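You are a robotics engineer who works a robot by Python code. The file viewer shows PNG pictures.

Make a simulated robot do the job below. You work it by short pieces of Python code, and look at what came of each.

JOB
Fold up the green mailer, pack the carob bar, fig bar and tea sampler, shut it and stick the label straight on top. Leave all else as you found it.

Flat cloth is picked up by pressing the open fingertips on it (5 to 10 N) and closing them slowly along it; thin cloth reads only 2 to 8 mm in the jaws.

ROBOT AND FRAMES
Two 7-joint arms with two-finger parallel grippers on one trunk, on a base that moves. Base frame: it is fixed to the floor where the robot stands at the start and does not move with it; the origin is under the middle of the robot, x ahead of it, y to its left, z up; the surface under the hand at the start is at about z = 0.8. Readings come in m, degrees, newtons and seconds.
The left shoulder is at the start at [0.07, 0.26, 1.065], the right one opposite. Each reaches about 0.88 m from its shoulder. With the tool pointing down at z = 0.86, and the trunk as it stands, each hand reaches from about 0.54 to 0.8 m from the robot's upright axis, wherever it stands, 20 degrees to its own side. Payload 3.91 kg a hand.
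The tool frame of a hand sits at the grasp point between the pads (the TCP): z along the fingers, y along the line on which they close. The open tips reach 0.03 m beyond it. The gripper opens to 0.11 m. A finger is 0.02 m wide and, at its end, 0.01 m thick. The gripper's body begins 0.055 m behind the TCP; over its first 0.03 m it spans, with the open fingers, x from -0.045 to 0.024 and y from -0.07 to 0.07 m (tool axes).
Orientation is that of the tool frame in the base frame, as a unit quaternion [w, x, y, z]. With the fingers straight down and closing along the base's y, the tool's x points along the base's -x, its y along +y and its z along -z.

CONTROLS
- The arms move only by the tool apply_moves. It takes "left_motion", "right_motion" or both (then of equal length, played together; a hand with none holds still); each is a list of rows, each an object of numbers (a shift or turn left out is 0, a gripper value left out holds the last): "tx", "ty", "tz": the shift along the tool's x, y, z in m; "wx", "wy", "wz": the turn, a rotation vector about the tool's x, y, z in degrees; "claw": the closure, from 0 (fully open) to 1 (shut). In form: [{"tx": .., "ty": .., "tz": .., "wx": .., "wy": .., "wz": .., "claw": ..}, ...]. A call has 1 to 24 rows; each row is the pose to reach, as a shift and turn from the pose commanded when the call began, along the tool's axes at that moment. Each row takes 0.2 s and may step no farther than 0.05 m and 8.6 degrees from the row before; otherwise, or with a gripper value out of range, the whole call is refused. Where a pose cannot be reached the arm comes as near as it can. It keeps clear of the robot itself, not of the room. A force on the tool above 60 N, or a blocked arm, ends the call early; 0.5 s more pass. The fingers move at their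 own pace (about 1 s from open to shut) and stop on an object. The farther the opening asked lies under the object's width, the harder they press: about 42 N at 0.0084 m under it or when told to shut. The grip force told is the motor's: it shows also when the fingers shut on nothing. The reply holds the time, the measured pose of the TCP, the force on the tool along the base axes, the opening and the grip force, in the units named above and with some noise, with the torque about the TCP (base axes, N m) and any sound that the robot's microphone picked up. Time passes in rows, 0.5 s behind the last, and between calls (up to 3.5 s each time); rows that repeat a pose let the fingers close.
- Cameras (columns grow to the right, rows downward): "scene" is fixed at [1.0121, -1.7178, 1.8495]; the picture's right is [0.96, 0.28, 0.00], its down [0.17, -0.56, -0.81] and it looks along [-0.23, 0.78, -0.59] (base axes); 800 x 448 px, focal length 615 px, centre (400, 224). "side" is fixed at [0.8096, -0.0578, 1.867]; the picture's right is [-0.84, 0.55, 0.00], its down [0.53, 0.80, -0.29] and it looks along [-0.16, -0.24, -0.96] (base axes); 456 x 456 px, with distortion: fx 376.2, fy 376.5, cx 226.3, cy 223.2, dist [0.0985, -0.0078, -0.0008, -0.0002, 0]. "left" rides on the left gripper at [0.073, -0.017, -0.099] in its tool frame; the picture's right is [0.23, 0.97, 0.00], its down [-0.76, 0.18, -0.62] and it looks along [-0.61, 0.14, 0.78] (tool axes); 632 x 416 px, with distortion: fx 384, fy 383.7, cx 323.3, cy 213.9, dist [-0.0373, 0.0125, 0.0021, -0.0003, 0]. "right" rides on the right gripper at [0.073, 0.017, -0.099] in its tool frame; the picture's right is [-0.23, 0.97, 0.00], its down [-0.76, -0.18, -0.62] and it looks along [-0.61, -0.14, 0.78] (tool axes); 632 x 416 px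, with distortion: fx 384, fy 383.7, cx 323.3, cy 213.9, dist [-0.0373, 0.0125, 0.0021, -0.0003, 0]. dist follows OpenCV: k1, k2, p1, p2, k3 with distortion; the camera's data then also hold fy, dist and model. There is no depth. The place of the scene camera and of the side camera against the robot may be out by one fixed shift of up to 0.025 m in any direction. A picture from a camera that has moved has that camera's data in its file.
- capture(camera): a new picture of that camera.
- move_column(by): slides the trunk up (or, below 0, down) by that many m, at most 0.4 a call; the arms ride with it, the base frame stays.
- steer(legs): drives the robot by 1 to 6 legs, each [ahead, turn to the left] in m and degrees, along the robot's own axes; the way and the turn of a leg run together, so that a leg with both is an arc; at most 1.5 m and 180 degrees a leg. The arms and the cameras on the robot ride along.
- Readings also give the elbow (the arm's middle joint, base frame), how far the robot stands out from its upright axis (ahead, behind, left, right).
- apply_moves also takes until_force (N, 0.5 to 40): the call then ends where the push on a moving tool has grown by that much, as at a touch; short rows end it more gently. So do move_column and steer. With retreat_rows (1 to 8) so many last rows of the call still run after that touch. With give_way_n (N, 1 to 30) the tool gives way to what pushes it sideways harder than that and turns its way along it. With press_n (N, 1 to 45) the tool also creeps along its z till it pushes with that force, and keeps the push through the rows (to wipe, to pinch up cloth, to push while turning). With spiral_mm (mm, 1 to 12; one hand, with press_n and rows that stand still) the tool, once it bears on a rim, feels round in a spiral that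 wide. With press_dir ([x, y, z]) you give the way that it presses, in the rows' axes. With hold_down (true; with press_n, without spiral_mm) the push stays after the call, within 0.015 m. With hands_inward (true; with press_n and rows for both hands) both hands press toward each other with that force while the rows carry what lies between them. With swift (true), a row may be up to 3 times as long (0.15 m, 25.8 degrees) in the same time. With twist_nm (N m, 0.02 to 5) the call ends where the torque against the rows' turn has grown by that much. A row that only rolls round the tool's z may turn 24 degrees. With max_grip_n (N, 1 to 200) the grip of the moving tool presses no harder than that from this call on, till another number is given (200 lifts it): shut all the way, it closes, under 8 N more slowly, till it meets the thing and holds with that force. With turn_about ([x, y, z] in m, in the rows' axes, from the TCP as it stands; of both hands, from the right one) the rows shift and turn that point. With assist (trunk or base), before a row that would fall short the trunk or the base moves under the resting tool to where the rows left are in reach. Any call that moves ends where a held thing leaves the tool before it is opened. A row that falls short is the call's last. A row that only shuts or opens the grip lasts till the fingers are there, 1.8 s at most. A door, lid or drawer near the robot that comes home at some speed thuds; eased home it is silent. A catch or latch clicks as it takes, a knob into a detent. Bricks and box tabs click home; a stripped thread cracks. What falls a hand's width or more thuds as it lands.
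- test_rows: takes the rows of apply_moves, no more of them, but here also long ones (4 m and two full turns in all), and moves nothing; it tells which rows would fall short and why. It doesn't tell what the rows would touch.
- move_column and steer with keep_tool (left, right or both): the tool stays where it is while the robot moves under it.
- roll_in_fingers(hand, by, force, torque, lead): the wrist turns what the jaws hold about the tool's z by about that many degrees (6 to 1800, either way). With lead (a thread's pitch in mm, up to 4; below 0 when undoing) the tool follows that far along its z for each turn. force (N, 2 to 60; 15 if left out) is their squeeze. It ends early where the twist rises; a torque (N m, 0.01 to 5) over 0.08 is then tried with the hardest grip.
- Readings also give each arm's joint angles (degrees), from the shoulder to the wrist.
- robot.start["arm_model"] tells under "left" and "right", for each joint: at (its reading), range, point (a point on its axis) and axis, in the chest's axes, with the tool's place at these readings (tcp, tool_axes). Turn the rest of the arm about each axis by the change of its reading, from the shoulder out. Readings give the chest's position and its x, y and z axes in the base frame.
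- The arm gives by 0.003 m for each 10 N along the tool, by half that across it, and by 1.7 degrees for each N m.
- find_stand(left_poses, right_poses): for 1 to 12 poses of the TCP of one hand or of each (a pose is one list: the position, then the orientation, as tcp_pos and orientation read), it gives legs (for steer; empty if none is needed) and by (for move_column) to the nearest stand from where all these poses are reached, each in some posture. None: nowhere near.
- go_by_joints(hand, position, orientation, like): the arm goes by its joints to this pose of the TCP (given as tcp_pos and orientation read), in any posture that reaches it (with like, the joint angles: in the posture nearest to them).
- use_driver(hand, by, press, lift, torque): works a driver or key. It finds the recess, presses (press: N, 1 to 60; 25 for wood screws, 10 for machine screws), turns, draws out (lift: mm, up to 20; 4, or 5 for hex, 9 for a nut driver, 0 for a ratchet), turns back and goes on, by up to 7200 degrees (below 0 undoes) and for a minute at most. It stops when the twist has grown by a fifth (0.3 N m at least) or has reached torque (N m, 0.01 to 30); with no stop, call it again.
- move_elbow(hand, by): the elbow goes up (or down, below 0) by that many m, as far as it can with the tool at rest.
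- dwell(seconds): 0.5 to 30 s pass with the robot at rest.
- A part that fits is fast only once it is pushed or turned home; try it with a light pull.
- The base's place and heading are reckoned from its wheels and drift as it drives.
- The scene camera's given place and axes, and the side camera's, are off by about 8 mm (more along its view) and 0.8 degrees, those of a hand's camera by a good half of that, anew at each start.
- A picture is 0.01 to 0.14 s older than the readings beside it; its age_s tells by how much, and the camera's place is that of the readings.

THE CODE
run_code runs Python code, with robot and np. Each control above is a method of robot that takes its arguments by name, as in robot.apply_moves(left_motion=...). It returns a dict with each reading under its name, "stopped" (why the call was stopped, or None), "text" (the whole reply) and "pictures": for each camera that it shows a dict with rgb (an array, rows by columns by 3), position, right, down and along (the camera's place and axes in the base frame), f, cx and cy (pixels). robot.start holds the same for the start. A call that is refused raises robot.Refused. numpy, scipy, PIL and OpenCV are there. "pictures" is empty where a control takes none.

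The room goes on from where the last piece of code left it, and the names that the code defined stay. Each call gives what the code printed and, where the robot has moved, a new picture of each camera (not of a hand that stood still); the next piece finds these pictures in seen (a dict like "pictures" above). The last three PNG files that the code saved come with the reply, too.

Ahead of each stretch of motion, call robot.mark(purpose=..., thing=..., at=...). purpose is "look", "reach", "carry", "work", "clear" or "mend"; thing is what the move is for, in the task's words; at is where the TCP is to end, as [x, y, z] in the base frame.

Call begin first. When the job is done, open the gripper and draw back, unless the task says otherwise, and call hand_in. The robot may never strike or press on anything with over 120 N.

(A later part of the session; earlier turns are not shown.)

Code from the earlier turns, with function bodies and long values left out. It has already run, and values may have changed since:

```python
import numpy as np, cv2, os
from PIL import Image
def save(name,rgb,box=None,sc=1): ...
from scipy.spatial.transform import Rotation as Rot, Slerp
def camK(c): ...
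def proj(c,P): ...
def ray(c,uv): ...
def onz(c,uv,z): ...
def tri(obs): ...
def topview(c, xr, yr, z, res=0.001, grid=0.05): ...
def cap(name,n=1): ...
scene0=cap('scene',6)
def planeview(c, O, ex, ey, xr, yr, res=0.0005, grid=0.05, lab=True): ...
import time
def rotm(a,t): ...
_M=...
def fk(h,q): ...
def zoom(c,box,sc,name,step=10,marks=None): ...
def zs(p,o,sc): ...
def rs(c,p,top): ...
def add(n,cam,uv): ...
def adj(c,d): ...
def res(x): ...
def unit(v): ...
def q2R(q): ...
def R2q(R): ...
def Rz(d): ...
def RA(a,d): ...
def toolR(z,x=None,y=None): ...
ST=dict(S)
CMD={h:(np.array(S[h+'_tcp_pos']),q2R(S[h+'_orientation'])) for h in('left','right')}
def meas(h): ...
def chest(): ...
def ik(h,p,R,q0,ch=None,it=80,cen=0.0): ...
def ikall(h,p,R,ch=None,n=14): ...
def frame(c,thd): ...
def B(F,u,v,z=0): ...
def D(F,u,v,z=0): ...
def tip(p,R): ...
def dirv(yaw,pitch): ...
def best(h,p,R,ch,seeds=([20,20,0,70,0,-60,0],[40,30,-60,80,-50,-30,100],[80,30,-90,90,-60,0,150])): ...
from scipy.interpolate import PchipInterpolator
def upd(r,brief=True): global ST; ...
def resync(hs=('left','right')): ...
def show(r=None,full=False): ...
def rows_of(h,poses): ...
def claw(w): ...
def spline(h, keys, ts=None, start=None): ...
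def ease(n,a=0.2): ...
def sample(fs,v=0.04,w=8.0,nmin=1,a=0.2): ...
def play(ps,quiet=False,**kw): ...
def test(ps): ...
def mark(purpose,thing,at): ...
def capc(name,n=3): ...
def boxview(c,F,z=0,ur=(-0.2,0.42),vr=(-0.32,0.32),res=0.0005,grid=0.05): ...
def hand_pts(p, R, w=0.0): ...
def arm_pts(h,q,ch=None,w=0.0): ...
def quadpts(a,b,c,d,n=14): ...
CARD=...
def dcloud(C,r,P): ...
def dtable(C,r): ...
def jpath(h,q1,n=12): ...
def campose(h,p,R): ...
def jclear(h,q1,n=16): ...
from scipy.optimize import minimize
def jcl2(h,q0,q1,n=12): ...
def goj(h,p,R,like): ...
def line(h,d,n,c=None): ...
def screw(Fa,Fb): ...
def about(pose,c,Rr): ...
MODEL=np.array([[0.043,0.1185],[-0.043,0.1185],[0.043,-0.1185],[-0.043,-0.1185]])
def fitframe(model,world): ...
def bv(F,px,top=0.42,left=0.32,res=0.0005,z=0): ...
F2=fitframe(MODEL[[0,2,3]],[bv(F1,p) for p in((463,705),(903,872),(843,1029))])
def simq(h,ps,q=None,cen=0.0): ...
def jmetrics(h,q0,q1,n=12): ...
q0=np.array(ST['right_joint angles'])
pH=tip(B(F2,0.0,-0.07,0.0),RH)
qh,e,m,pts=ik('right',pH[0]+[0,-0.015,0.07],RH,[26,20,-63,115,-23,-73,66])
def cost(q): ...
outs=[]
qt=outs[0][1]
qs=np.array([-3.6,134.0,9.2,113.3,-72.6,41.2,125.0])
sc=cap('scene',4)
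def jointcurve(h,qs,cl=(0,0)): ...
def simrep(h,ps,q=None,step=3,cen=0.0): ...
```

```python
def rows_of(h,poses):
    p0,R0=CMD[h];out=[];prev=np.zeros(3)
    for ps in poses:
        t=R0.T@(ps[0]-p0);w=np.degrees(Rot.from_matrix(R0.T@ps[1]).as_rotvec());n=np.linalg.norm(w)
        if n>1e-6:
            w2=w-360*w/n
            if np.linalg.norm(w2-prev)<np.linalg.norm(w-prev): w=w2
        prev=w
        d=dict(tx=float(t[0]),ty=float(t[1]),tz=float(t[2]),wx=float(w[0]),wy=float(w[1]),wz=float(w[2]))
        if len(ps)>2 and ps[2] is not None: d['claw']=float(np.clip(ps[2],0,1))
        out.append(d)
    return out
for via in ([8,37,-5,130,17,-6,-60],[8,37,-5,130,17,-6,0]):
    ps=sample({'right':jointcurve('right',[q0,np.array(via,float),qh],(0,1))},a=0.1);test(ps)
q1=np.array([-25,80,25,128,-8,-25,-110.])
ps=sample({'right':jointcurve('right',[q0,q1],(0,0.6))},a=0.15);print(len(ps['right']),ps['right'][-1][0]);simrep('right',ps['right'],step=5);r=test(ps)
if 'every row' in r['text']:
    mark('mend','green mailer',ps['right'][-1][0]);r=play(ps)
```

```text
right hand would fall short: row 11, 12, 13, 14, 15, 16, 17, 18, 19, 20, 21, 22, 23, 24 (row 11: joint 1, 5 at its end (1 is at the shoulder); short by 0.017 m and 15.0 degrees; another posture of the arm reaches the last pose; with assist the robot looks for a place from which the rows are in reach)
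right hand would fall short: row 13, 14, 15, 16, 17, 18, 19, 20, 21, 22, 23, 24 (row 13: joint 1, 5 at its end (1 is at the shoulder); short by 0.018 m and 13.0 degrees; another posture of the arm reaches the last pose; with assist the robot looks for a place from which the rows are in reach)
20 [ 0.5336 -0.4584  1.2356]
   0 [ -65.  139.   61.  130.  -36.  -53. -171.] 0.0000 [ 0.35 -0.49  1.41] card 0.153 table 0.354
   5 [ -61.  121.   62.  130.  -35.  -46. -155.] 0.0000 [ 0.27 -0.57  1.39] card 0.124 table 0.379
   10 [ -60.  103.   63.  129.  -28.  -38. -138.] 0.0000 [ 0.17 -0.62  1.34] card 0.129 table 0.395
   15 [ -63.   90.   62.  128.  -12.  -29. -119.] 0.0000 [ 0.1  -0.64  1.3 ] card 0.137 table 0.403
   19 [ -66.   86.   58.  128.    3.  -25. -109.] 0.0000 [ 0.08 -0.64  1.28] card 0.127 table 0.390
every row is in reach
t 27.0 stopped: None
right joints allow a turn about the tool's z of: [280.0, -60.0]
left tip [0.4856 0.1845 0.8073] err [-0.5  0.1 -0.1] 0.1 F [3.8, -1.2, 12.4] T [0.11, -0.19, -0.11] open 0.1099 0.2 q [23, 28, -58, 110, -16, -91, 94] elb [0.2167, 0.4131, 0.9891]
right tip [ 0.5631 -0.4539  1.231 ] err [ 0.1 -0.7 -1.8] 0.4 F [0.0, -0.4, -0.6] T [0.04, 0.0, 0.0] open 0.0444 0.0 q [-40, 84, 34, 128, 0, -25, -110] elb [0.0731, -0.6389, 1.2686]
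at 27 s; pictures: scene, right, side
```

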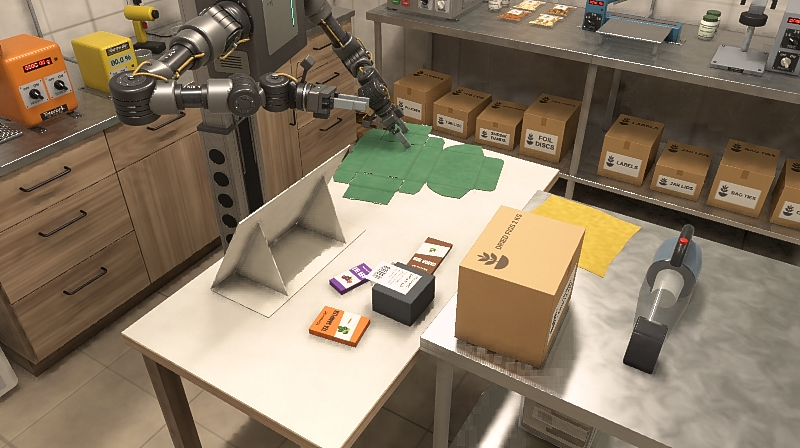

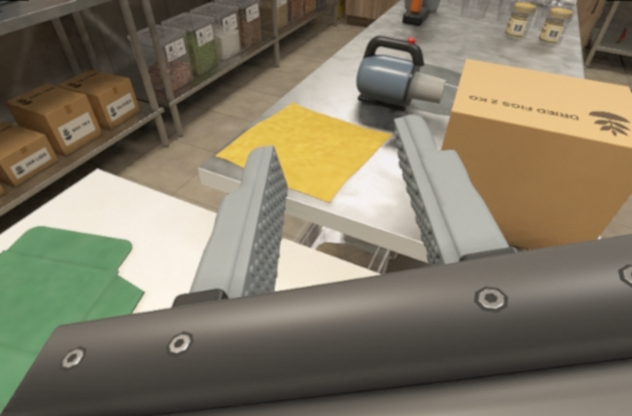

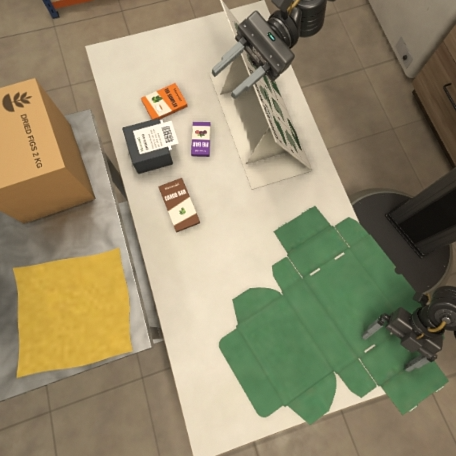

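```python
q0=np.array(ST['right_joint angles'])
def cost(q):
    rg=_M['right']['rg'];m=np.minimum(q-rg[:,0],rg[:,1]-q);c=0
    for a_,b_ in((q0,q),(q,qh)):
        d,dl,dev,sink=jmetrics('right',a_,b_,8)
        c+=10*max(0,0.072-d)+5*max(0,dev-0.12)+5*max(0,sink-0.02)+0.001*np.linalg.norm(a_-b_)
    return c+0.01*np.maximum(0,14-m).sum()+0.01*max(0,q[1]-45)+0.01*max(0,abs(q[5])-75)
t0=time.time();outs=[]
for s in([5,35,-5,129,17,-15,-10],[-15,40,10,129,-10,10,-20]):
    o=minimize(cost,s,method='Nelder-Mead',options=dict(maxfev=400,initial_simplex=np.r_[[s],np.array(s)+10*np.eye(7)]))
    p,R,pts,_=fk('right',o.x);outs.append((o.fun,o.x));print(o.x.round(0),'%.2f'%o.fun,p+chest()[0],R[:,2],np.round(jmetrics('right',q0,o.x,24),3),np.round(jmetrics('right',o.x,qh,24),3))
    ps=sample({'right':jointcurve('right',[q0,o.x,qh],(0.6,1))},a=0.1);print(len(ps['right']),simrep('right',ps['right'],step=6,cen=0.05)[:2]);test(ps)
```

```text
[ 38.  43. -18. 130.   7. -25. -13.] 0.26 [ 0.5498 -0.2833  1.4305] [0.7122 0.3114 0.6292] [0.088 0.473 0.084 0.   ] [0.069 0.077 0.101 0.   ]
   0 [ -33.   82.   30.  128.   -3.  -25. -110.] 0.0000 [ 0.07 -0.64  1.26] card 0.129 table 0.389
   6 [-11.  72.  23. 129.  -3. -25. -93.] 0.0000 [ 0.08 -0.62  1.19] card 0.175 table 0.324
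   12 [  8.  65.  10. 129.   6. -25. -70.] 0.0000 [ 0.12 -0.61  1.15] card 0.179 table 0.281
   18 [ 27.  55.  -2. 129.   6. -25. -48.] 0.0000 [ 0.2  -0.57  1.12] card 0.145 table 0.248
   24 [ 36.  45. -10. 129.   4. -25. -25.] 0.0000 [ 0.26 -0.52  1.1 ] card 0.096 table 0.227
   30 [ 37.  36. -19. 129.   1. -26.  -1.] 0.0000 [ 0.28 -0.48  1.07] card 0.075 table 0.197
   36 [ 36.  31. -30. 127.  -7. -37.  22.] 0.0000 [ 0.29 -0.44  1.05] card 0.069 table 0.173
   42 [ 32.  27. -43. 124. -20. -54.  47.] 0.0000 [ 0.27 -0.41  1.02] card 0.070 table 0.145
   48 [ 23.  22. -50. 120. -39. -71.  70.] 0.0000 [ 0.23 -0.38  0.98] card 0.091 table 0.087
   50 [ 21.  21. -50. 119. -41. -73.  71.] 0.0000 [ 0.22 -0.38  0.97] card 0.097 table 0.071
51 (0.06873030679467265, np.float64(9.850891976858056e-06))
right hand would fall short: row 15, 16, 17, 18, 19, 20, 21, 22, 23, 24 (row 15: joint 1, 5 at its end (1 is at the shoulder); short by 0.012 m and 3.0 degrees; another posture of the arm reaches the last pose; with assist the robot looks for a place from which the rows are in reach)
[ 15.  23.   9. 134. -14. -32.   7.] 0.29 [ 0.5463 -0.332   1.2893] [0.9061 0.127  0.4036] [0.07  0.438 0.093 0.011] [0.068 0.076 0.081 0.   ]
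   0 [ -33.   82.   30.  128.   -3.  -25. -109.] 0.0000 [ 0.07 -0.64  1.26] card 0.128 table 0.388
   6 [-17.  62.  33. 131. -12. -25. -88.] 0.0000 [ 0.05 -0.6   1.14] card 0.158 table 0.285
   12 [ -8.  47.  31. 133.  -8. -26. -60.] 0.0000 [ 0.06 -0.55  1.05] card 0.138 table 0.211
   18 [  2.  37.  22. 134.  -4. -28. -34.] 0.0000 [ 0.11 -0.5   1.01] card 0.123 table 0.158
   24 [ 10.  30.  11. 134.  -4. -30. -10.] 0.0000 [ 0.16 -0.46  0.99] card 0.105 table 0.130
   30 [ 15.  28.  -0. 134.  -7. -33.  13.] 0.0000 [ 0.19 -0.44  0.99] card 0.084 table 0.123
   36 [ 19.  27. -15. 131. -15. -43.  35.] 0.0000 [ 0.21 -0.42  0.99] card 0.079 table 0.120
   42 [ 21.  23. -33. 125. -29. -58.  56.] 0.0000 [ 0.22 -0.39  0.98] card 0.098 table 0.111
   48 [ 17.  20. -45. 120. -39. -73.  65.] 0.0000 [ 0.2  -0.37  0.96] card 0.108 table 0.075
   49 [ 17.  20. -46. 120. -39. -73.  65.] 0.0000 [ 0.2  -0.37  0.96] card 0.108 table 0.071
50 (0.07688584325553957, np.float64(9.395398453024555e-06))
every row is in reach
at 27 s; pictures: scene, side
```

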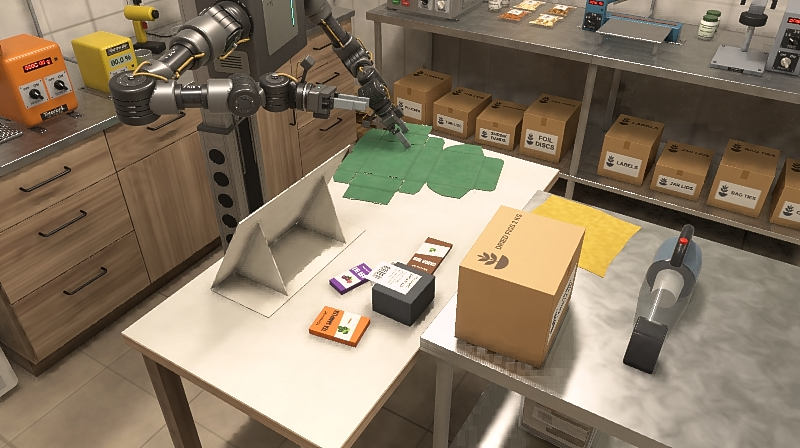

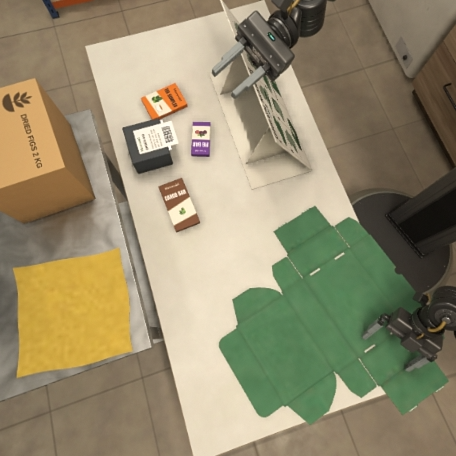

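```python
pr=ps['right'];mark('reach','green mailer',pH[0])
r=play({'right':pr[:24]})
print(simq('right',pr[:24],q0,0.05)[-1])
dm,em,out=simrep('right',pr[24:48],step=6,cen=0.05);r=test({'right':pr[24:]})
if dm>0.06 and em<0.002 and 'every row' in r['text']:
    r=play({'right':pr[24:46:1][:22]+[pr[47],pr[49]]}) if False else play({'right':pr[24:]})
```

```text
t 32.6 stopped: None
right joints allow a turn about the tool's z of: [180.0, -150.0]
left tip [0.4871 0.1858 0.8089] err [1.1 1.4 1.6] 0.2 F [2.7, -1.6, 11.6] T [0.04, -0.16, -0.06] open 0.1099 0.1 q [22, 28, -57, 110, -18, -91, 95] elb [0.2179, 0.4113, 0.9837]
right tip [ 0.5517 -0.4058  1.3117] err [-0.9  0.2 -0.5] 0.4 F [0.5, 0.1, -0.3] T [0.05, -0.02, 0.02] open 0.0235 0.1 q [8, 53, -11, 134, 29, -29, -15] elb [0.1358, -0.5599, 1.0728]
(array([  9.3229,  31.3955,  13.0839, 134.2859,  -4.2754, -29.9311, -13.3732]), np.float64(9.333302647083627e-06), np.float64(9.714148660072397), array([ 0.1515, -0.4638,  0.9871]))
   0 [ 11.  52. -13. 134.  28. -30. -11.] 0.0000 [ 0.15 -0.55  1.07] card 0.104 table 0.199
   6 [ 20.  46. -22. 134.  20. -33.  12.] 0.0000 [ 0.19 -0.53  1.05] card 0.084 table 0.179
   12 [ 27.  41. -36. 131.   7. -43.  37.] 0.0000 [ 0.23 -0.49  1.04] card 0.078 table 0.169
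   18 [ 32.  33. -52. 126. -16. -58.  63.] 0.0000 [ 0.26 -0.45  1.03] card 0.077 table 0.153
   23 [ 29.  25. -58. 121. -43. -70.  84.] 0.0000 [ 0.26 -0.4   1.  ] card 0.073 table 0.084
every row is in reach
t 39.3 stopped: None
right joints allow a turn about the tool's z of: [180.0, -320.0]
left tip [0.4869 0.1858 0.8089] err [1.  1.4 1.6] 0.3 F [2.9, -1.3, 12.1] T [0.12, -0.15, -0.06] open 0.1099 0.0 q [22, 28, -57, 110, -18, -91, 95] elb [0.217, 0.411, 0.9842]
right tip [ 0.4611 -0.0417  0.8723] err [-1.5  0.1 -2.1] 0.2 F [0.0, -0.5, -0.2] T [0.0, 0.0, 0.03] open 0.0002 32.9 q [28, 25, -59, 120, -39, -72, 80] elb [0.2476, -0.3947, 0.9912]
at 39 s; pictures: scene, right, side
```

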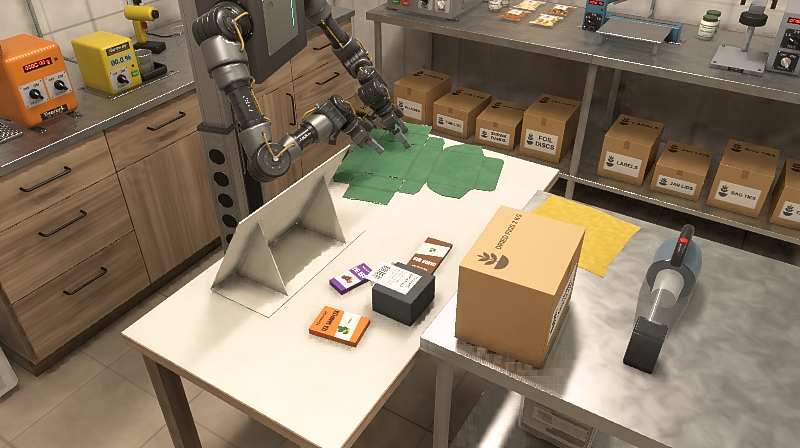

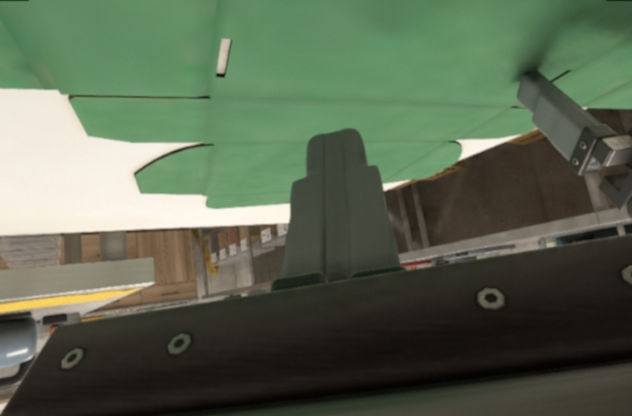

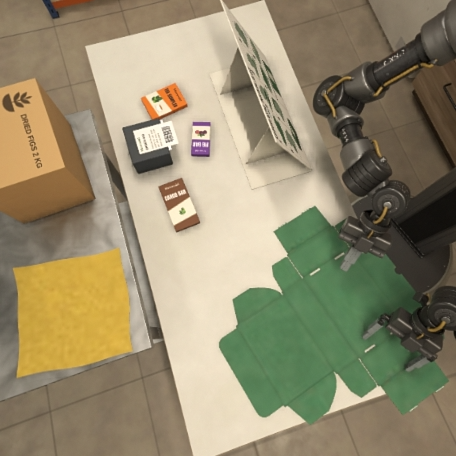

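```python
p,R=CMD['right'];tgt=tip(B(F2,-0.005,-0.055,0.012),R)[0]
ps=[(p+(tgt-p)*t,R) for t in (0.25,0.55,0.82,0.95,1.0)]+[(tgt-[0,0,z],R) for z in (0.002,0.004,0.006,0.008,0.010,0.012)]
mark('reach','green mailer',tgt-[0,0,0.006])
r=play({'right':ps},until_force=5)
```

```text
t 43.4 stopped: stopped in row 9 (right hand): the force on the tool changed by as much as was asked; the commanded pose now lies on the row's line, as far along as the tool got
right joints allow a turn about the tool's z of: [160.0, -320.0] | stopped in row 9 (right hand): the force on the tool changed by as much as was asked; the commanded pose now lies on the row's line, as far along as the tool got
left tip [0.487  0.1859 0.8092] err [1.  1.4 1.8] 0.3 F [-0.1, 0.0, 1.6] T [0.01, -0.03, -0.01] open 0.11 0.0 q [22, 28, -57, 110, -18, -91, 96] elb [0.2177, 0.4111, 0.9866]
right tip [ 0.46   -0.011   0.8098] err [0. 0. 0.] 0.0 F [-0.1, 1.4, 0.6] T [-0.01, 0.04, 0.0] open 0.0002 32.7 q [34, 24, -85, 109, 1, -65, 62] elb [0.2761, -0.3844, 1.0072]
at 43 s; pictures: scene, right, side
```

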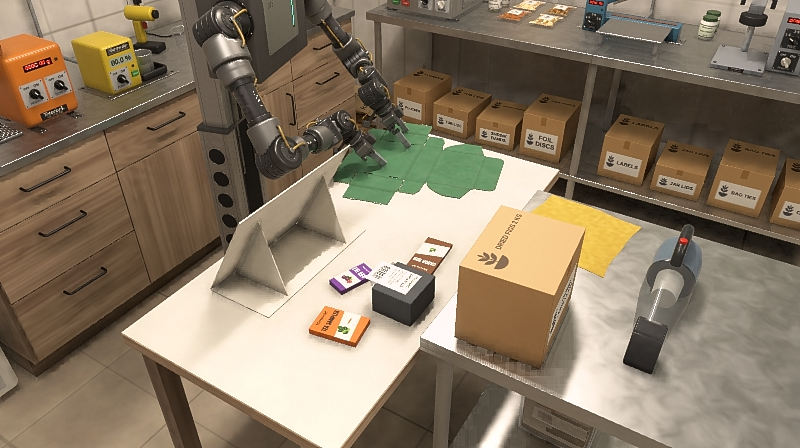

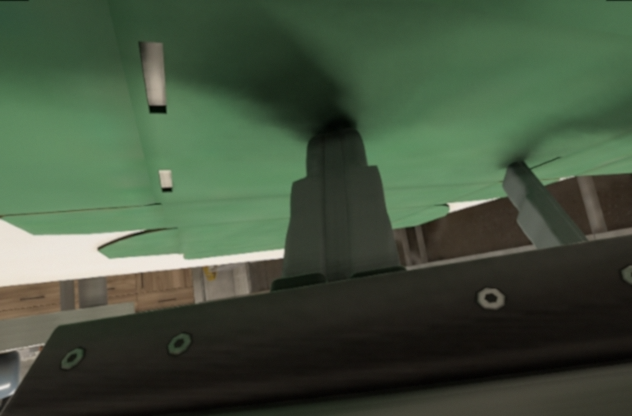

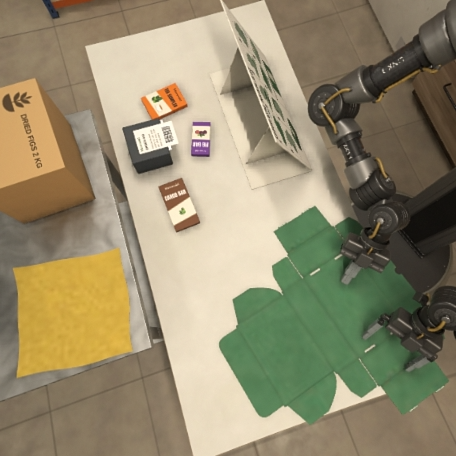

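```python
resync()
F3=frame((0.495,0.054),19.5)
piv,ang=screw(F2,F3);print(piv,ang)
ts=ease(7,0.3)
pl=[CMD['left']]*3+[about(CMD['left'],piv,Rz(ang*t)) for t in ts]
pr=[CMD['right']]*3+[(about(CMD['right'],piv,Rz(ang*t))[0],Rz(8*t)@CMD['right'][1]) for t in ts]
# keep the right tip on the blank's path although the hand turns less
c0=CMD['right'][0]+0.03*CMD['right'][1][:,2]
pr=[CMD['right']]*3+[tip(piv+Rz(ang*t)@(c0-piv),Rz(10*t)@CMD['right'][1]) for t in ts]
simrep('right',pr,step=9,cen=0.1);test({'left':pl,'right':pr})
mark('work','green mailer',pr[-1][0])
r=play({'left':pl,'right':pr},press_n=10,press_dir=[0.61,0,0.79])
sd=capc('side');save('a.png',boxview(sd,F3))
print(dcloud(*arm_pts('right',np.array(ST['right_joint angles'])),CARD))
```

```text
[0.4528 0.1361 0.    ] 20.153428748463018
   0 [ 33.  24. -83. 109.   1. -65.  60.] 0.0000 [ 0.27 -0.39  1.  ] card 0.068 table 0.007
   9 [ 29.  20. -63. 100. -24. -53.  57.] 0.0000 [ 0.26 -0.37  0.99] card 0.072 table 0.007
every row is in reach
t 45.9 stopped: None
left joints allow a turn about the tool's z of: [100.0, -100.0] | right joints allow a turn about the tool's z of: [160.0, -290.0]
left tip [0.4678 0.1941 0.8092] err [0. 0. 0.] 0.0 F [4.4, 1.6, 9.6] T [0.05, -0.19, -0.16] open 0.11 0.0 q [24, 24, -60, 108, -12, -104, 108] elb [0.2275, 0.3859, 0.9788]
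right tip [ 0.5071 -0.0001  0.8102] err [0. 0. 0.] 0.0 F [-2.2, -1.3, 5.6] T [-0.03, 0.0, 0.02] open 0.0002 32.6 q [37, 23, -75, 100, -22, -51, 66] elb [0.2951, -0.3787, 1.0182]
0.05679772535013021
at 46 s; pictures: scene, right, left, side, a.png
```

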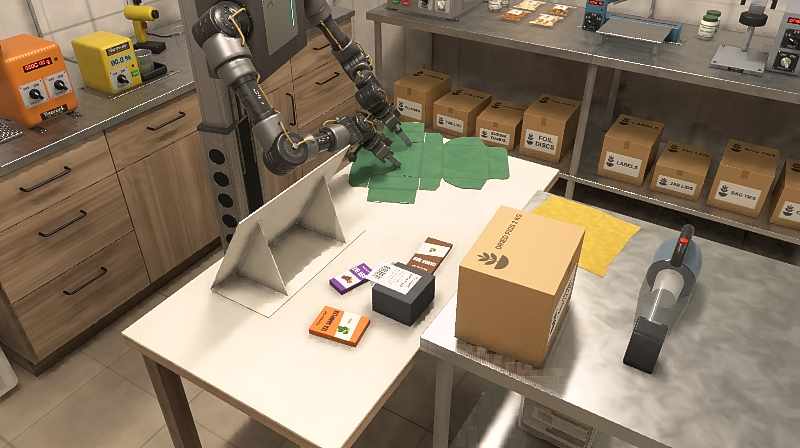

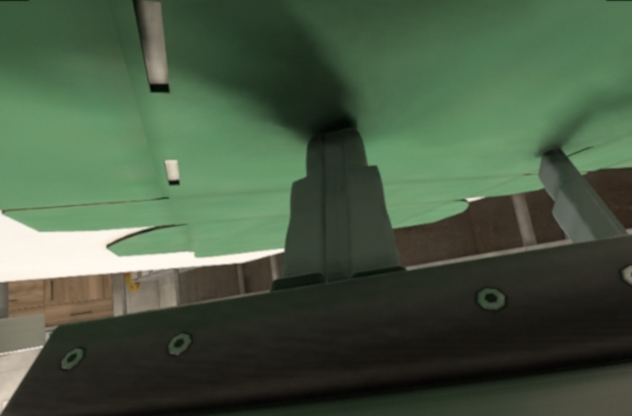

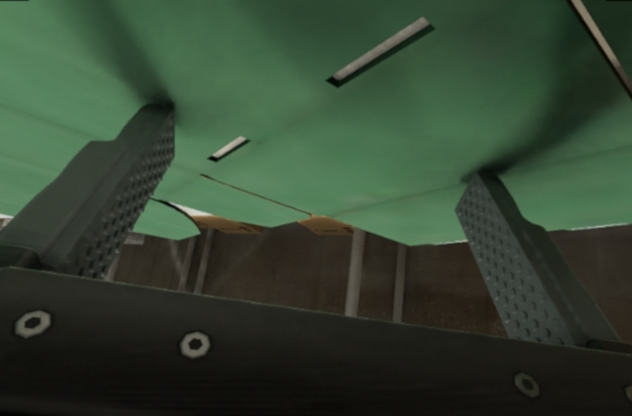

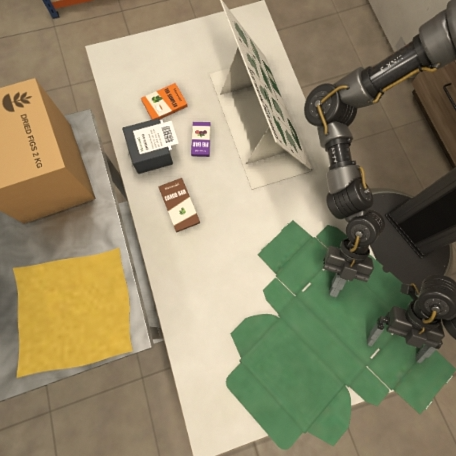

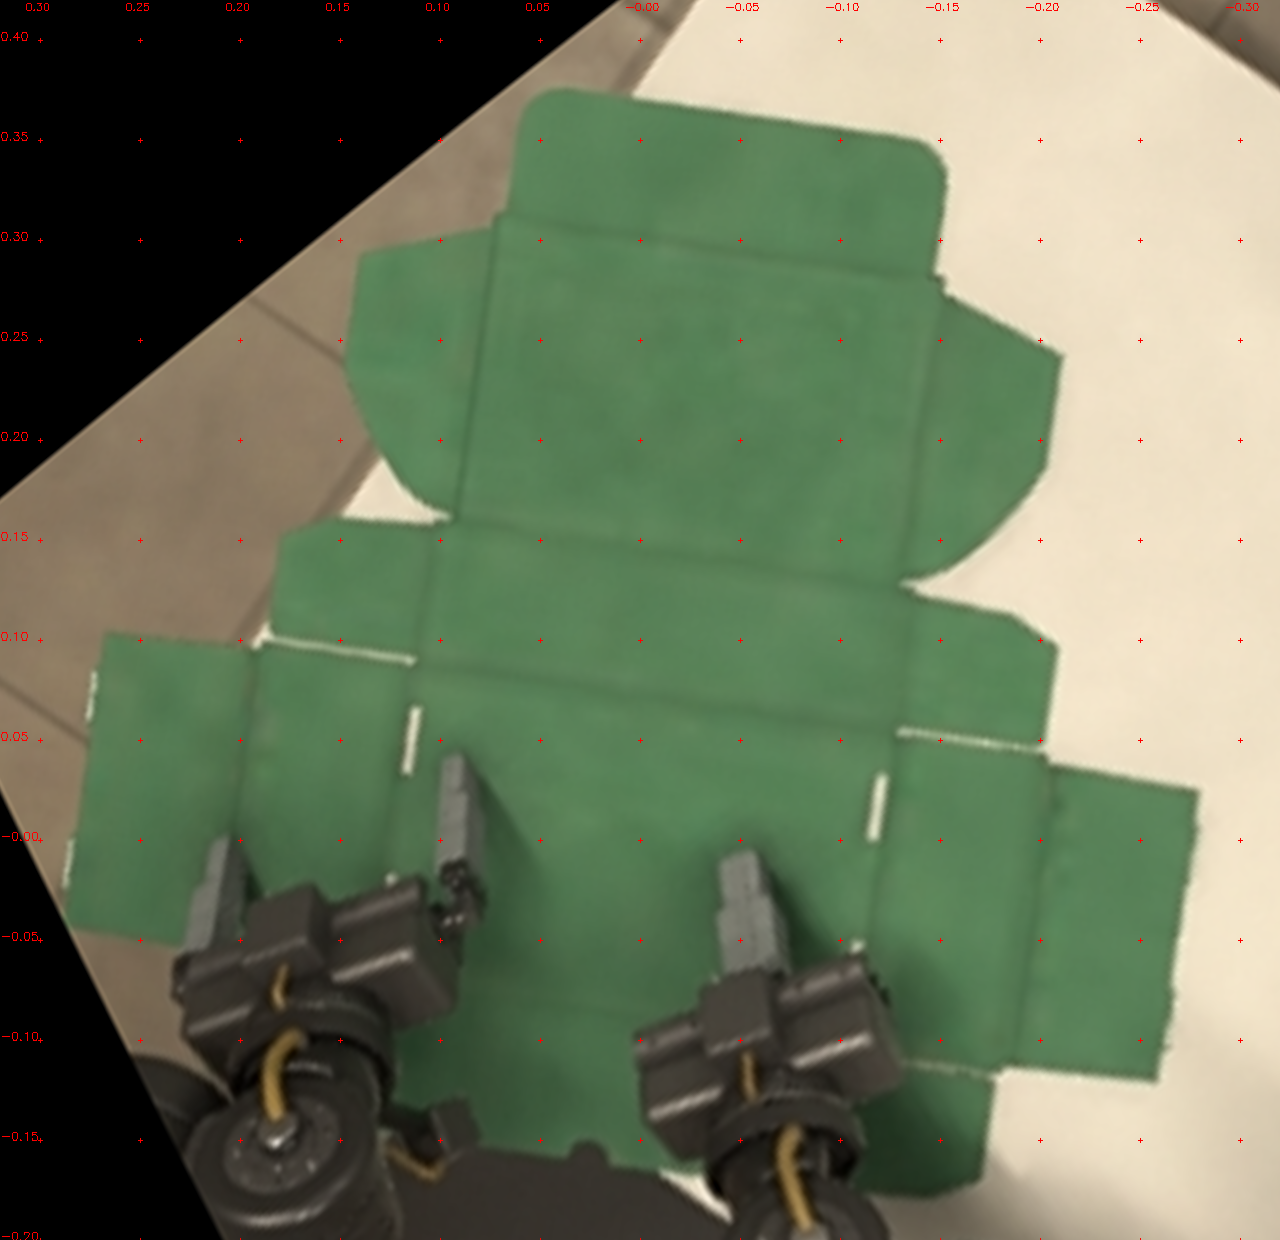

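```python
F4=fitframe(np.r_[MODEL[[0,2]],[[0.076,0.275],[0.076,-0.275],[-0.076,-0.275],[0.283,0.177],[0.283,-0.177]]],[bv(F3,p) for p in((411,740),(877,807),(105,631),(1199,790),(1157,1081),(360,254),(1063,355))])
HW,HD,HH=0.1215,0.080,0.074
ANG=dict(front=0,back=0,eFL=0,eFR=0,eBL=0,eBR=0,sL=0,sR=0,r1L=0,r2L=0,r1R=0,r2R=0,lid=0,dL=0,dR=0,tuck=0)
def panels(F,**kw):
    A=dict(ANG);A.update(kw);out={}
    def child(T,o,e,a):
        # T=(origin,R); hinge at o, panel extends along e (in the parent's plane), folded up by a
        e=np.array(e,float);n=np.array([0,0,1.]);ax=np.cross(e,n)
        return (T[0]+T[1]@np.array(o,float),T[1]@RA(ax,a))
    def poly(T,pts): return np.array([T[0]+T[1]@np.array([a,b,0]) for a,b in pts])
    T0=(F[0],F[1]);out['base']=poly(T0,[(-HD,-HW),(HD,-HW),(HD,HW),(-HD,HW)])
    for nm,sg,k in(('front',-1,'F'),('back',1,'B')):
        T=child(T0,[sg*HD,0,0],[sg,0,0],A[nm]);out[nm]=poly(T,[(0,-HW),(sg*HH,-HW),(sg*HH,HW),(0,HW)])
        for s,l in((1,'L'),(-1,'R')):
            Te=child(T,[0,s*0.121,0],[0,s,0],A['e'+k+l]);out['e'+k+l]=poly(Te,[(sg*0.003,0),(sg*0.004,s*0.075),(sg*0.056,s*0.075),(sg*0.069,s*0.051),(sg*0.072,0)])
        if nm=='back':
            Tl=child(T,[HH,0,0],[1,0,0],A['lid']);out['lid']=poly(Tl,[(0,-0.113),(0.155,-0.113),(0.155,0.113),(0,0.113)])
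            for s,l in((1,'L'),(-1,'R')):
                Td=child(Tl,[0,s*0.113,0],[0,s,0],A['d'+l]);out['d'+l]=poly(Td,[(0.003,0),(0.006,s*0.015),(0.016,s*0.029),(0.04,s*0.048),(0.07,s*0.064),(0.126,s*0.064),(0.148,0)])
            Tt=child(Tl,[0.155,0,0],[1,0,0],A['tuck']);out['tuck']=poly(Tt,[(0,-0.108),(0.05,-0.108),(0.063,-0.102),(0.068,-0.088),(0.068,0.088),(0.063,0.102),(0.05,0.108),(0,0.108)])
    for s,l in((1,'L'),(-1,'R')):
        T=child(T0,[0,s*0.1225,0],[0,s,0],A['s'+l]);out['s'+l]=poly(T,[(-HD,0),(-HD,s*0.075),(HD,s*0.075),(HD,0)])
        T1=child(T,[0,s*0.075,0],[0,s,0],A['r1'+l]);T2=child(T1,[0,s*0.005,0],[0,s,0],A['r2'+l])
        out['i'+l]=poly(T2,[(-0.077,0),(-0.074,s*0.073),(0.074,s*0.073),(0.077,0)])
    return out
def overlay(c,F,name,sc=None,box=None,only=None,ret=False,**kw):
    pn=panels(F,**kw)
    if only: pn={k:v for k,v in pn.items() if k in only}
    H_,W_=c['rgb'].shape[:2]
    if box is None:
        uv=proj(c,np.concatenate(list(pn.values())));box=(max(0,int(uv[:,0].min())-15),max(0,int(uv[:,1].min())-15),min(W_,int(uv[:,0].max())+15),min(H_,int(uv[:,1].max())+15))
    if sc is None: sc=max(2,int(min(1300/(box[2]-box[0]),950/(box[3]-box[1]))))
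    a=zoom(c,box,sc,name,step=10)
    K,d,Rc,t=camK(c)
    for k,Pp in pn.items():
        for i in range(len(Pp)):
            L=Pp[i]+np.linspace(0,1,12)[:,None]*(Pp[(i+1)%len(Pp)]-Pp[i]);q=(L-t)@Rc.T
            ok=(q[:,2]>0.02)&(np.hypot(q[:,0],q[:,1])<1.3*q[:,2])
            uv=(proj(c,L)-np.array(box[:2])+0.5)*sc
            for j in range(11):
                if ok[j] and ok[j+1]: cv2.line(a,tuple(int(round(v)) for v in uv[j]),tuple(int(round(v)) for v in uv[j+1]),(255,0,255),1,cv2.LINE_AA)
    Image.fromarray(a).save(name)
def cloud(pn,keys=None,n=7):
    L=[]
    for k,Pp in pn.items():
        if keys and k not in keys: continue
        c=Pp.mean(0)
        for i in range(len(Pp)):
            a_,b_=Pp[i],Pp[(i+1)%len(Pp)];m=max(2,int(np.linalg.norm(b_-a_)/0.008)+1)
            e=a_+np.linspace(0,1,m)[:,None]*(b_-a_)
            for s in np.linspace(0.1,1,n): L.append(c+(e-c)*s)
    return np.concatenate(L)
F=F4
def backtip(phi,s,v,n=0.012):
    a=np.radians(phi);return B(F,HD+s*np.cos(a)+n*np.sin(a),v,s*np.sin(a)-n*np.cos(a))
def RLb(yaw,pit): return toolR(F[1]@dirv(yaw,pit),x=[0,0,-1])
keys=[(CMD['left'][0]+[0,0.01,0.05],CMD['left'][1],0.2),
      tip(B(F,0.17,0.215,0.085),RLb(-45,32))+(1,),
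      tip(B(F,0.255,0.215,0.03),RLb(-66,20))+(1,),
      tip(B(F,0.262,0.205,-0.02),RLb(-68,18))+(1,),
      tip(B(F,0.262,0.155,-0.024),RLb(-68,16))+(1,)]
ps=sample({'left':spline('left',keys)});print(len(ps['left']));test(ps)
Pb=cloud(panels(F))
for x_ in ps['left'][2::2]:
    C,rr=hand_pts(x_[0],x_[1],0.11*(1-x_[2]));print('%.3f %.3f'%(dcloud(C,rr,Pb),dtable(C,rr)),end=' | ')
print();dm,em,out=simrep('left',ps['left'],step=6,cen=0.1)
overlay(sd,F,'a.png')
```

```text
frame [0.484  0.0544] 11.456611112263715 res 0.0035166747227505235
27
left hand would fall short: row 20, 21, 22, 23, 24 (row 20: the arm is stretched; short by 0.016 m and 1.0 degrees; the last pose is in reach with the trunk moved by -0.15 m; with assist the robot looks for a place from which the rows are in reach)
0.039 0.041 | 0.058 0.060 | 0.064 0.066 | 0.068 0.070 | 0.073 0.075 | 0.078 0.080 | 0.077 0.086 | 0.077 0.095 | 0.078 0.096 | 0.047 0.089 | 0.029 0.076 | 0.014 0.048 | 0.005 0.032 | 
   0 [  24.   24.  -61.  109.   -9. -105.  105.] 0.0000 [0.23 0.39 0.98] card 0.407 table 0.011
   6 [  24.   30.  -58.  119.   -1. -105.   91.] 0.0000 [0.22 0.43 1.  ] card 0.455 table 0.066
   12 [ 14.  45. -38. 116. -17. -55.  69.] 0.0000 [0.16 0.51 1.03] card 0.560 table 0.081
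   18 [ 32.  45. -43.  72. -31.  13.  41.] 0.0000 [0.24 0.52 1.08] card 0.672 table 0.082
   24 [ 47.  23. -81.  18.  -0.  59.  53.] 0.0283 [0.34 0.38 1.06] card 0.659 table 0.018
   26 [ 47.  22. -81.  18.  -0.  58.  53.] 0.0272 [0.34 0.37 1.06] card 0.646 table 0.002
at 46 s; pictures: scene, side, a.png
```

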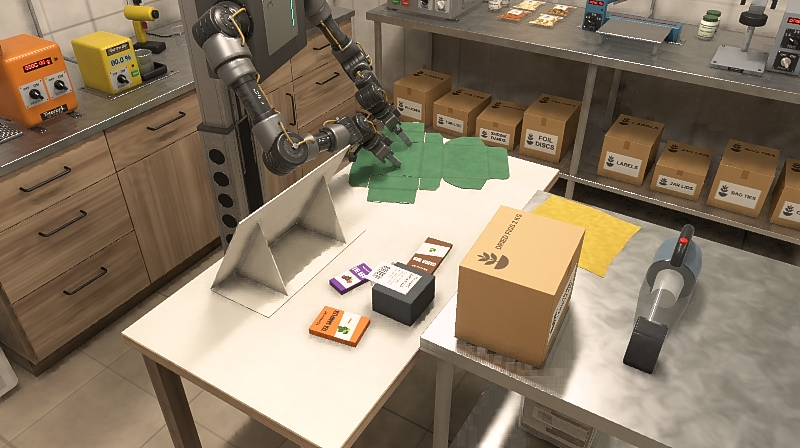

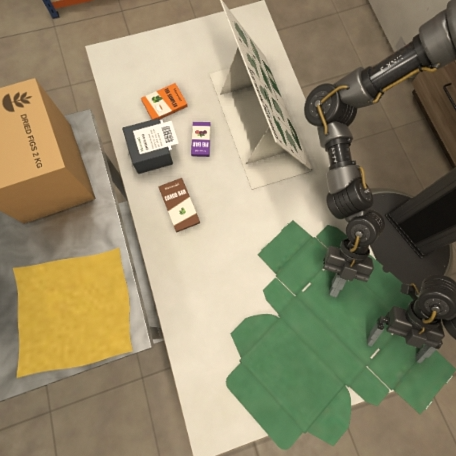

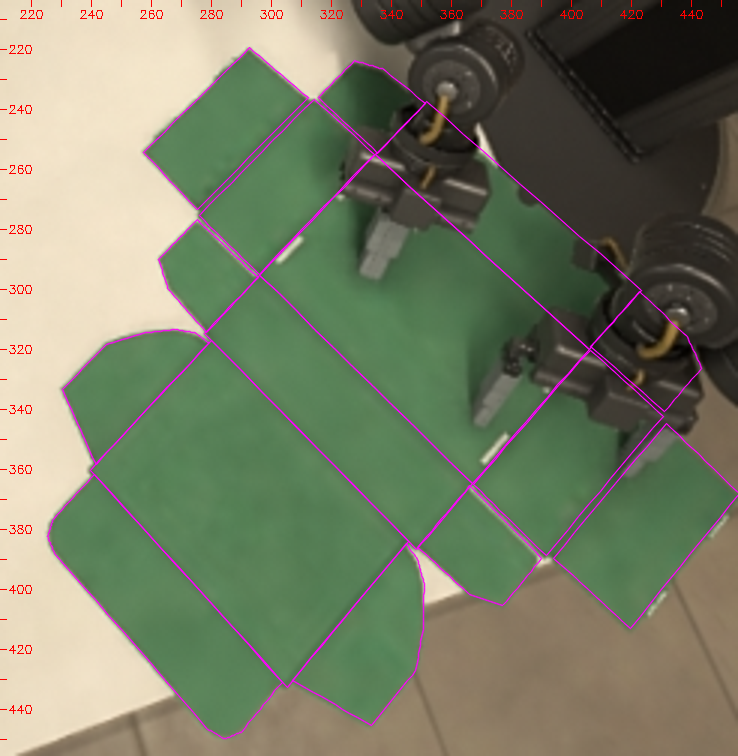

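```python
keys=[(CMD['left'][0]+[0,0.01,0.045],CMD['left'][1],0.2),
      tip(B(F,0.16,0.215,0.065),RLb(-42,40))+(1,),
      tip(B(F,0.228,0.212,0.022),RLb(-60,31))+(1,),
      tip(B(F,0.240,0.198,-0.012),RLb(-63,29))+(1,),
      tip(B(F,0.244,0.168,-0.018),RLb(-63,27))+(1,)]
ps=sample({'left':spline('left',keys)});print(len(ps['left']));r=test(ps)
for x_ in ps['left'][2:]:
    C,rr=hand_pts(x_[0],x_[1],0.11*(1-x_[2]));print('%.3f %.3f'%(dcloud(C,rr,Pb),dtable(C,rr)),end=' | ')
print();dm,em,out=simrep('left',ps['left'],step=6,cen=0.1)
def hold(h,N,n=3):
    p,R=CMD[h]
    return play({h:[(p,R)]*n},press_n=N,hold_down=True,press_dir=[float(a) for a in R.T@[0,0,-1]])
if 'every row' in r['text']:
    mark('work','green mailer',CMD['right'][0]);r=hold('right',14)
    mark('reach','green mailer',ps['left'][-1][0]);r=play(ps)
```

```text
24
every row is in reach
0.042 0.044 | 0.050 0.052 | 0.052 0.054 | 0.053 0.055 | 0.054 0.056 | 0.055 0.057 | 0.056 0.058 | 0.057 0.059 | 0.059 0.061 | 0.060 0.062 | 0.061 0.064 | 0.062 0.067 | 0.064 0.072 | 0.067 0.076 | 0.069 0.078 | 0.064 0.076 | 0.045 0.073 | 0.028 0.067 | 0.018 0.060 | 0.010 0.049 | 0.007 0.039 | 0.003 0.034 | 
   0 [  24.   24.  -61.  109.   -9. -105.  105.] 0.0000 [0.23 0.39 0.98] card 0.407 table 0.012
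   6 [  23.   31.  -57.  118.   -1. -102.   88.] 0.0000 [0.22 0.44 1.  ] card 0.464 table 0.056
   12 [  6.  24.  -4. 111. -47. -56.  55.] 0.0000 [0.13 0.41 0.96] card 0.571 table 0.064
   18 [ 32.  36. -26.  59. -49.   5.  24.] 0.0000 [0.26 0.47 1.05] card 0.675 table 0.054
   23 [ 46.  27. -56.  31. -35.  33.  25.] 0.0000 [0.33 0.41 1.07] card 0.658 table 0.014
t 46.6 stopped: None
right joints allow a turn about the tool's z of: [160.0, -290.0]
left tip [0.4676 0.1941 0.8092] err [-0.2  0.  -0.1] 0.1 F [5.3, 0.9, 8.1] T [0.13, -0.17, -0.13] open 0.11 0.1 q [24, 24, -60, 108, -12, -104, 108] elb [0.2275, 0.3859, 0.9788]
right tip [ 0.5072 -0.0002  0.8101] err [0. 0. 0.] 0.0 F [-4.6, -5.3, 14.5] T [0.0, -0.01, -0.03] open 0.0002 32.4 q [37, 23, -75, 100, -21, -51, 66] elb [0.2954, -0.3797, 1.0171]
t 51.9 stopped: None
left joints allow a turn about the tool's z of: [280.0, -160.0]
left tip [0.6859 0.2684 0.7805] err [-3.9  1.  -4.5] 0.5 F [-0.1, 0.7, -0.1] T [0.02, -0.01, 0.0] open 0.0 33.1 q [48, 23, -53, 19, -41, 36, 16] elb [0.3479, 0.3886, 1.0751]
right tip [0.5076 0.0002 0.8101] err [0.4 0.4 0. ] 0.0 F [-3.3, -4.9, 13.4] T [-0.01, -0.03, -0.01] open 0.0002 32.7 q [37, 23, -75, 100, -20, -51, 66] elb [0.2933, -0.3781, 1.0188]
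at 52 s; pictures: scene, left, side
```

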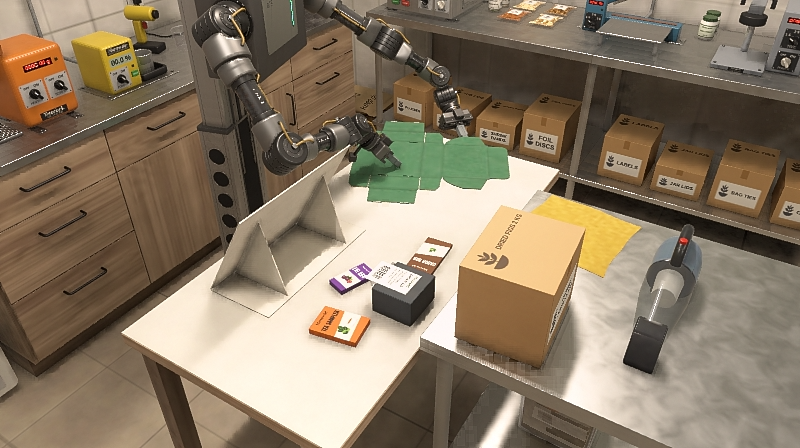

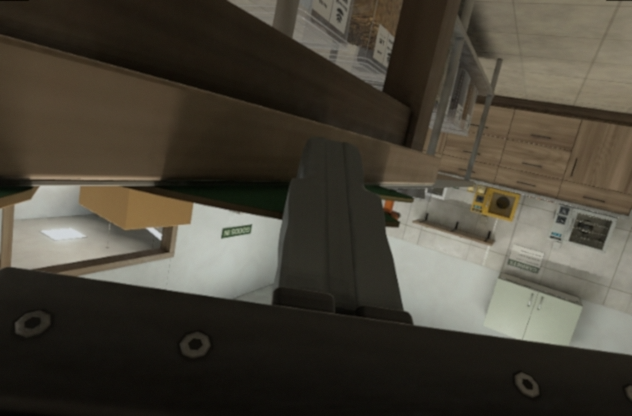

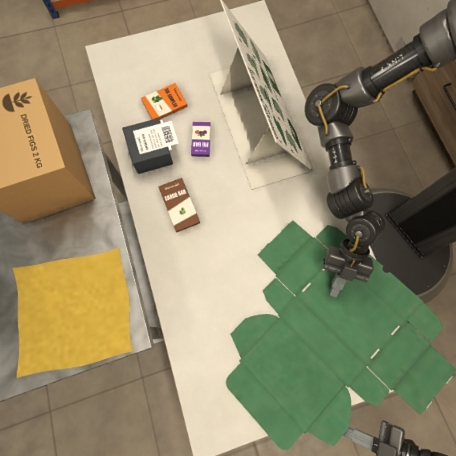

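```python
resync(['left'])
keys=[tip(B(F,0.243,0.142,-0.016),RLb(-63,25)),
      tip(backtip(10,0.16,0.125),RLb(-65,21)),
      tip(backtip(28,0.15,0.112),RLb(-70,16)),
      tip(backtip(45,0.14,0.110),RLb(-76,13)),
      tip(backtip(62,0.135,0.110),RLb(-81,12))]
ps=sample({'left':spline('left',keys)},v=0.016);print(len(ps['left']));r=test(ps)
print([round(dtable(*hand_pts(x_[0],x_[1])),3) for x_ in ps['left']])
if 'every row' in r['text']:
    mark('work','green mailer',ps['left'][-1][0]);r=play(ps)
    sd=capc('side');sc=capc('scene');overlay(sd,F,'a.png',back=62);overlay(sc,F,'b.png',back=62)
```

```text
16
every row is in reach
[0.031, 0.024, 0.014, 0.006, 0.004, 0.016, 0.029, 0.043, 0.055, 0.059, 0.061, 0.063, 0.066, 0.068, 0.07, 0.071]
t 55.6 stopped: None
left joints allow a turn about the tool's z of: [260.0, -170.0]
left tip [0.6153 0.1938 0.9143] err [ 2.   0.9 -2.2] 0.6 F [1.3, 2.9, -2.4] T [0.08, 0.02, 0.04] open 0.0 32.6 q [34, 32, -28, 62, -60, 26, 16] elb [0.2785, 0.453, 1.0477]
right tip [ 0.5102 -0.0003  0.8102] err [2.9 0.  0.1] 0.2 F [0.2, -4.1, 12.7] T [0.0, -0.14, -0.02] open 0.0002 33.2 q [37, 23, -75, 100, -20, -51, 65] elb [0.2939, -0.3812, 1.0211]
at 56 s; pictures: scene, left, side, a.png, b.png
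```

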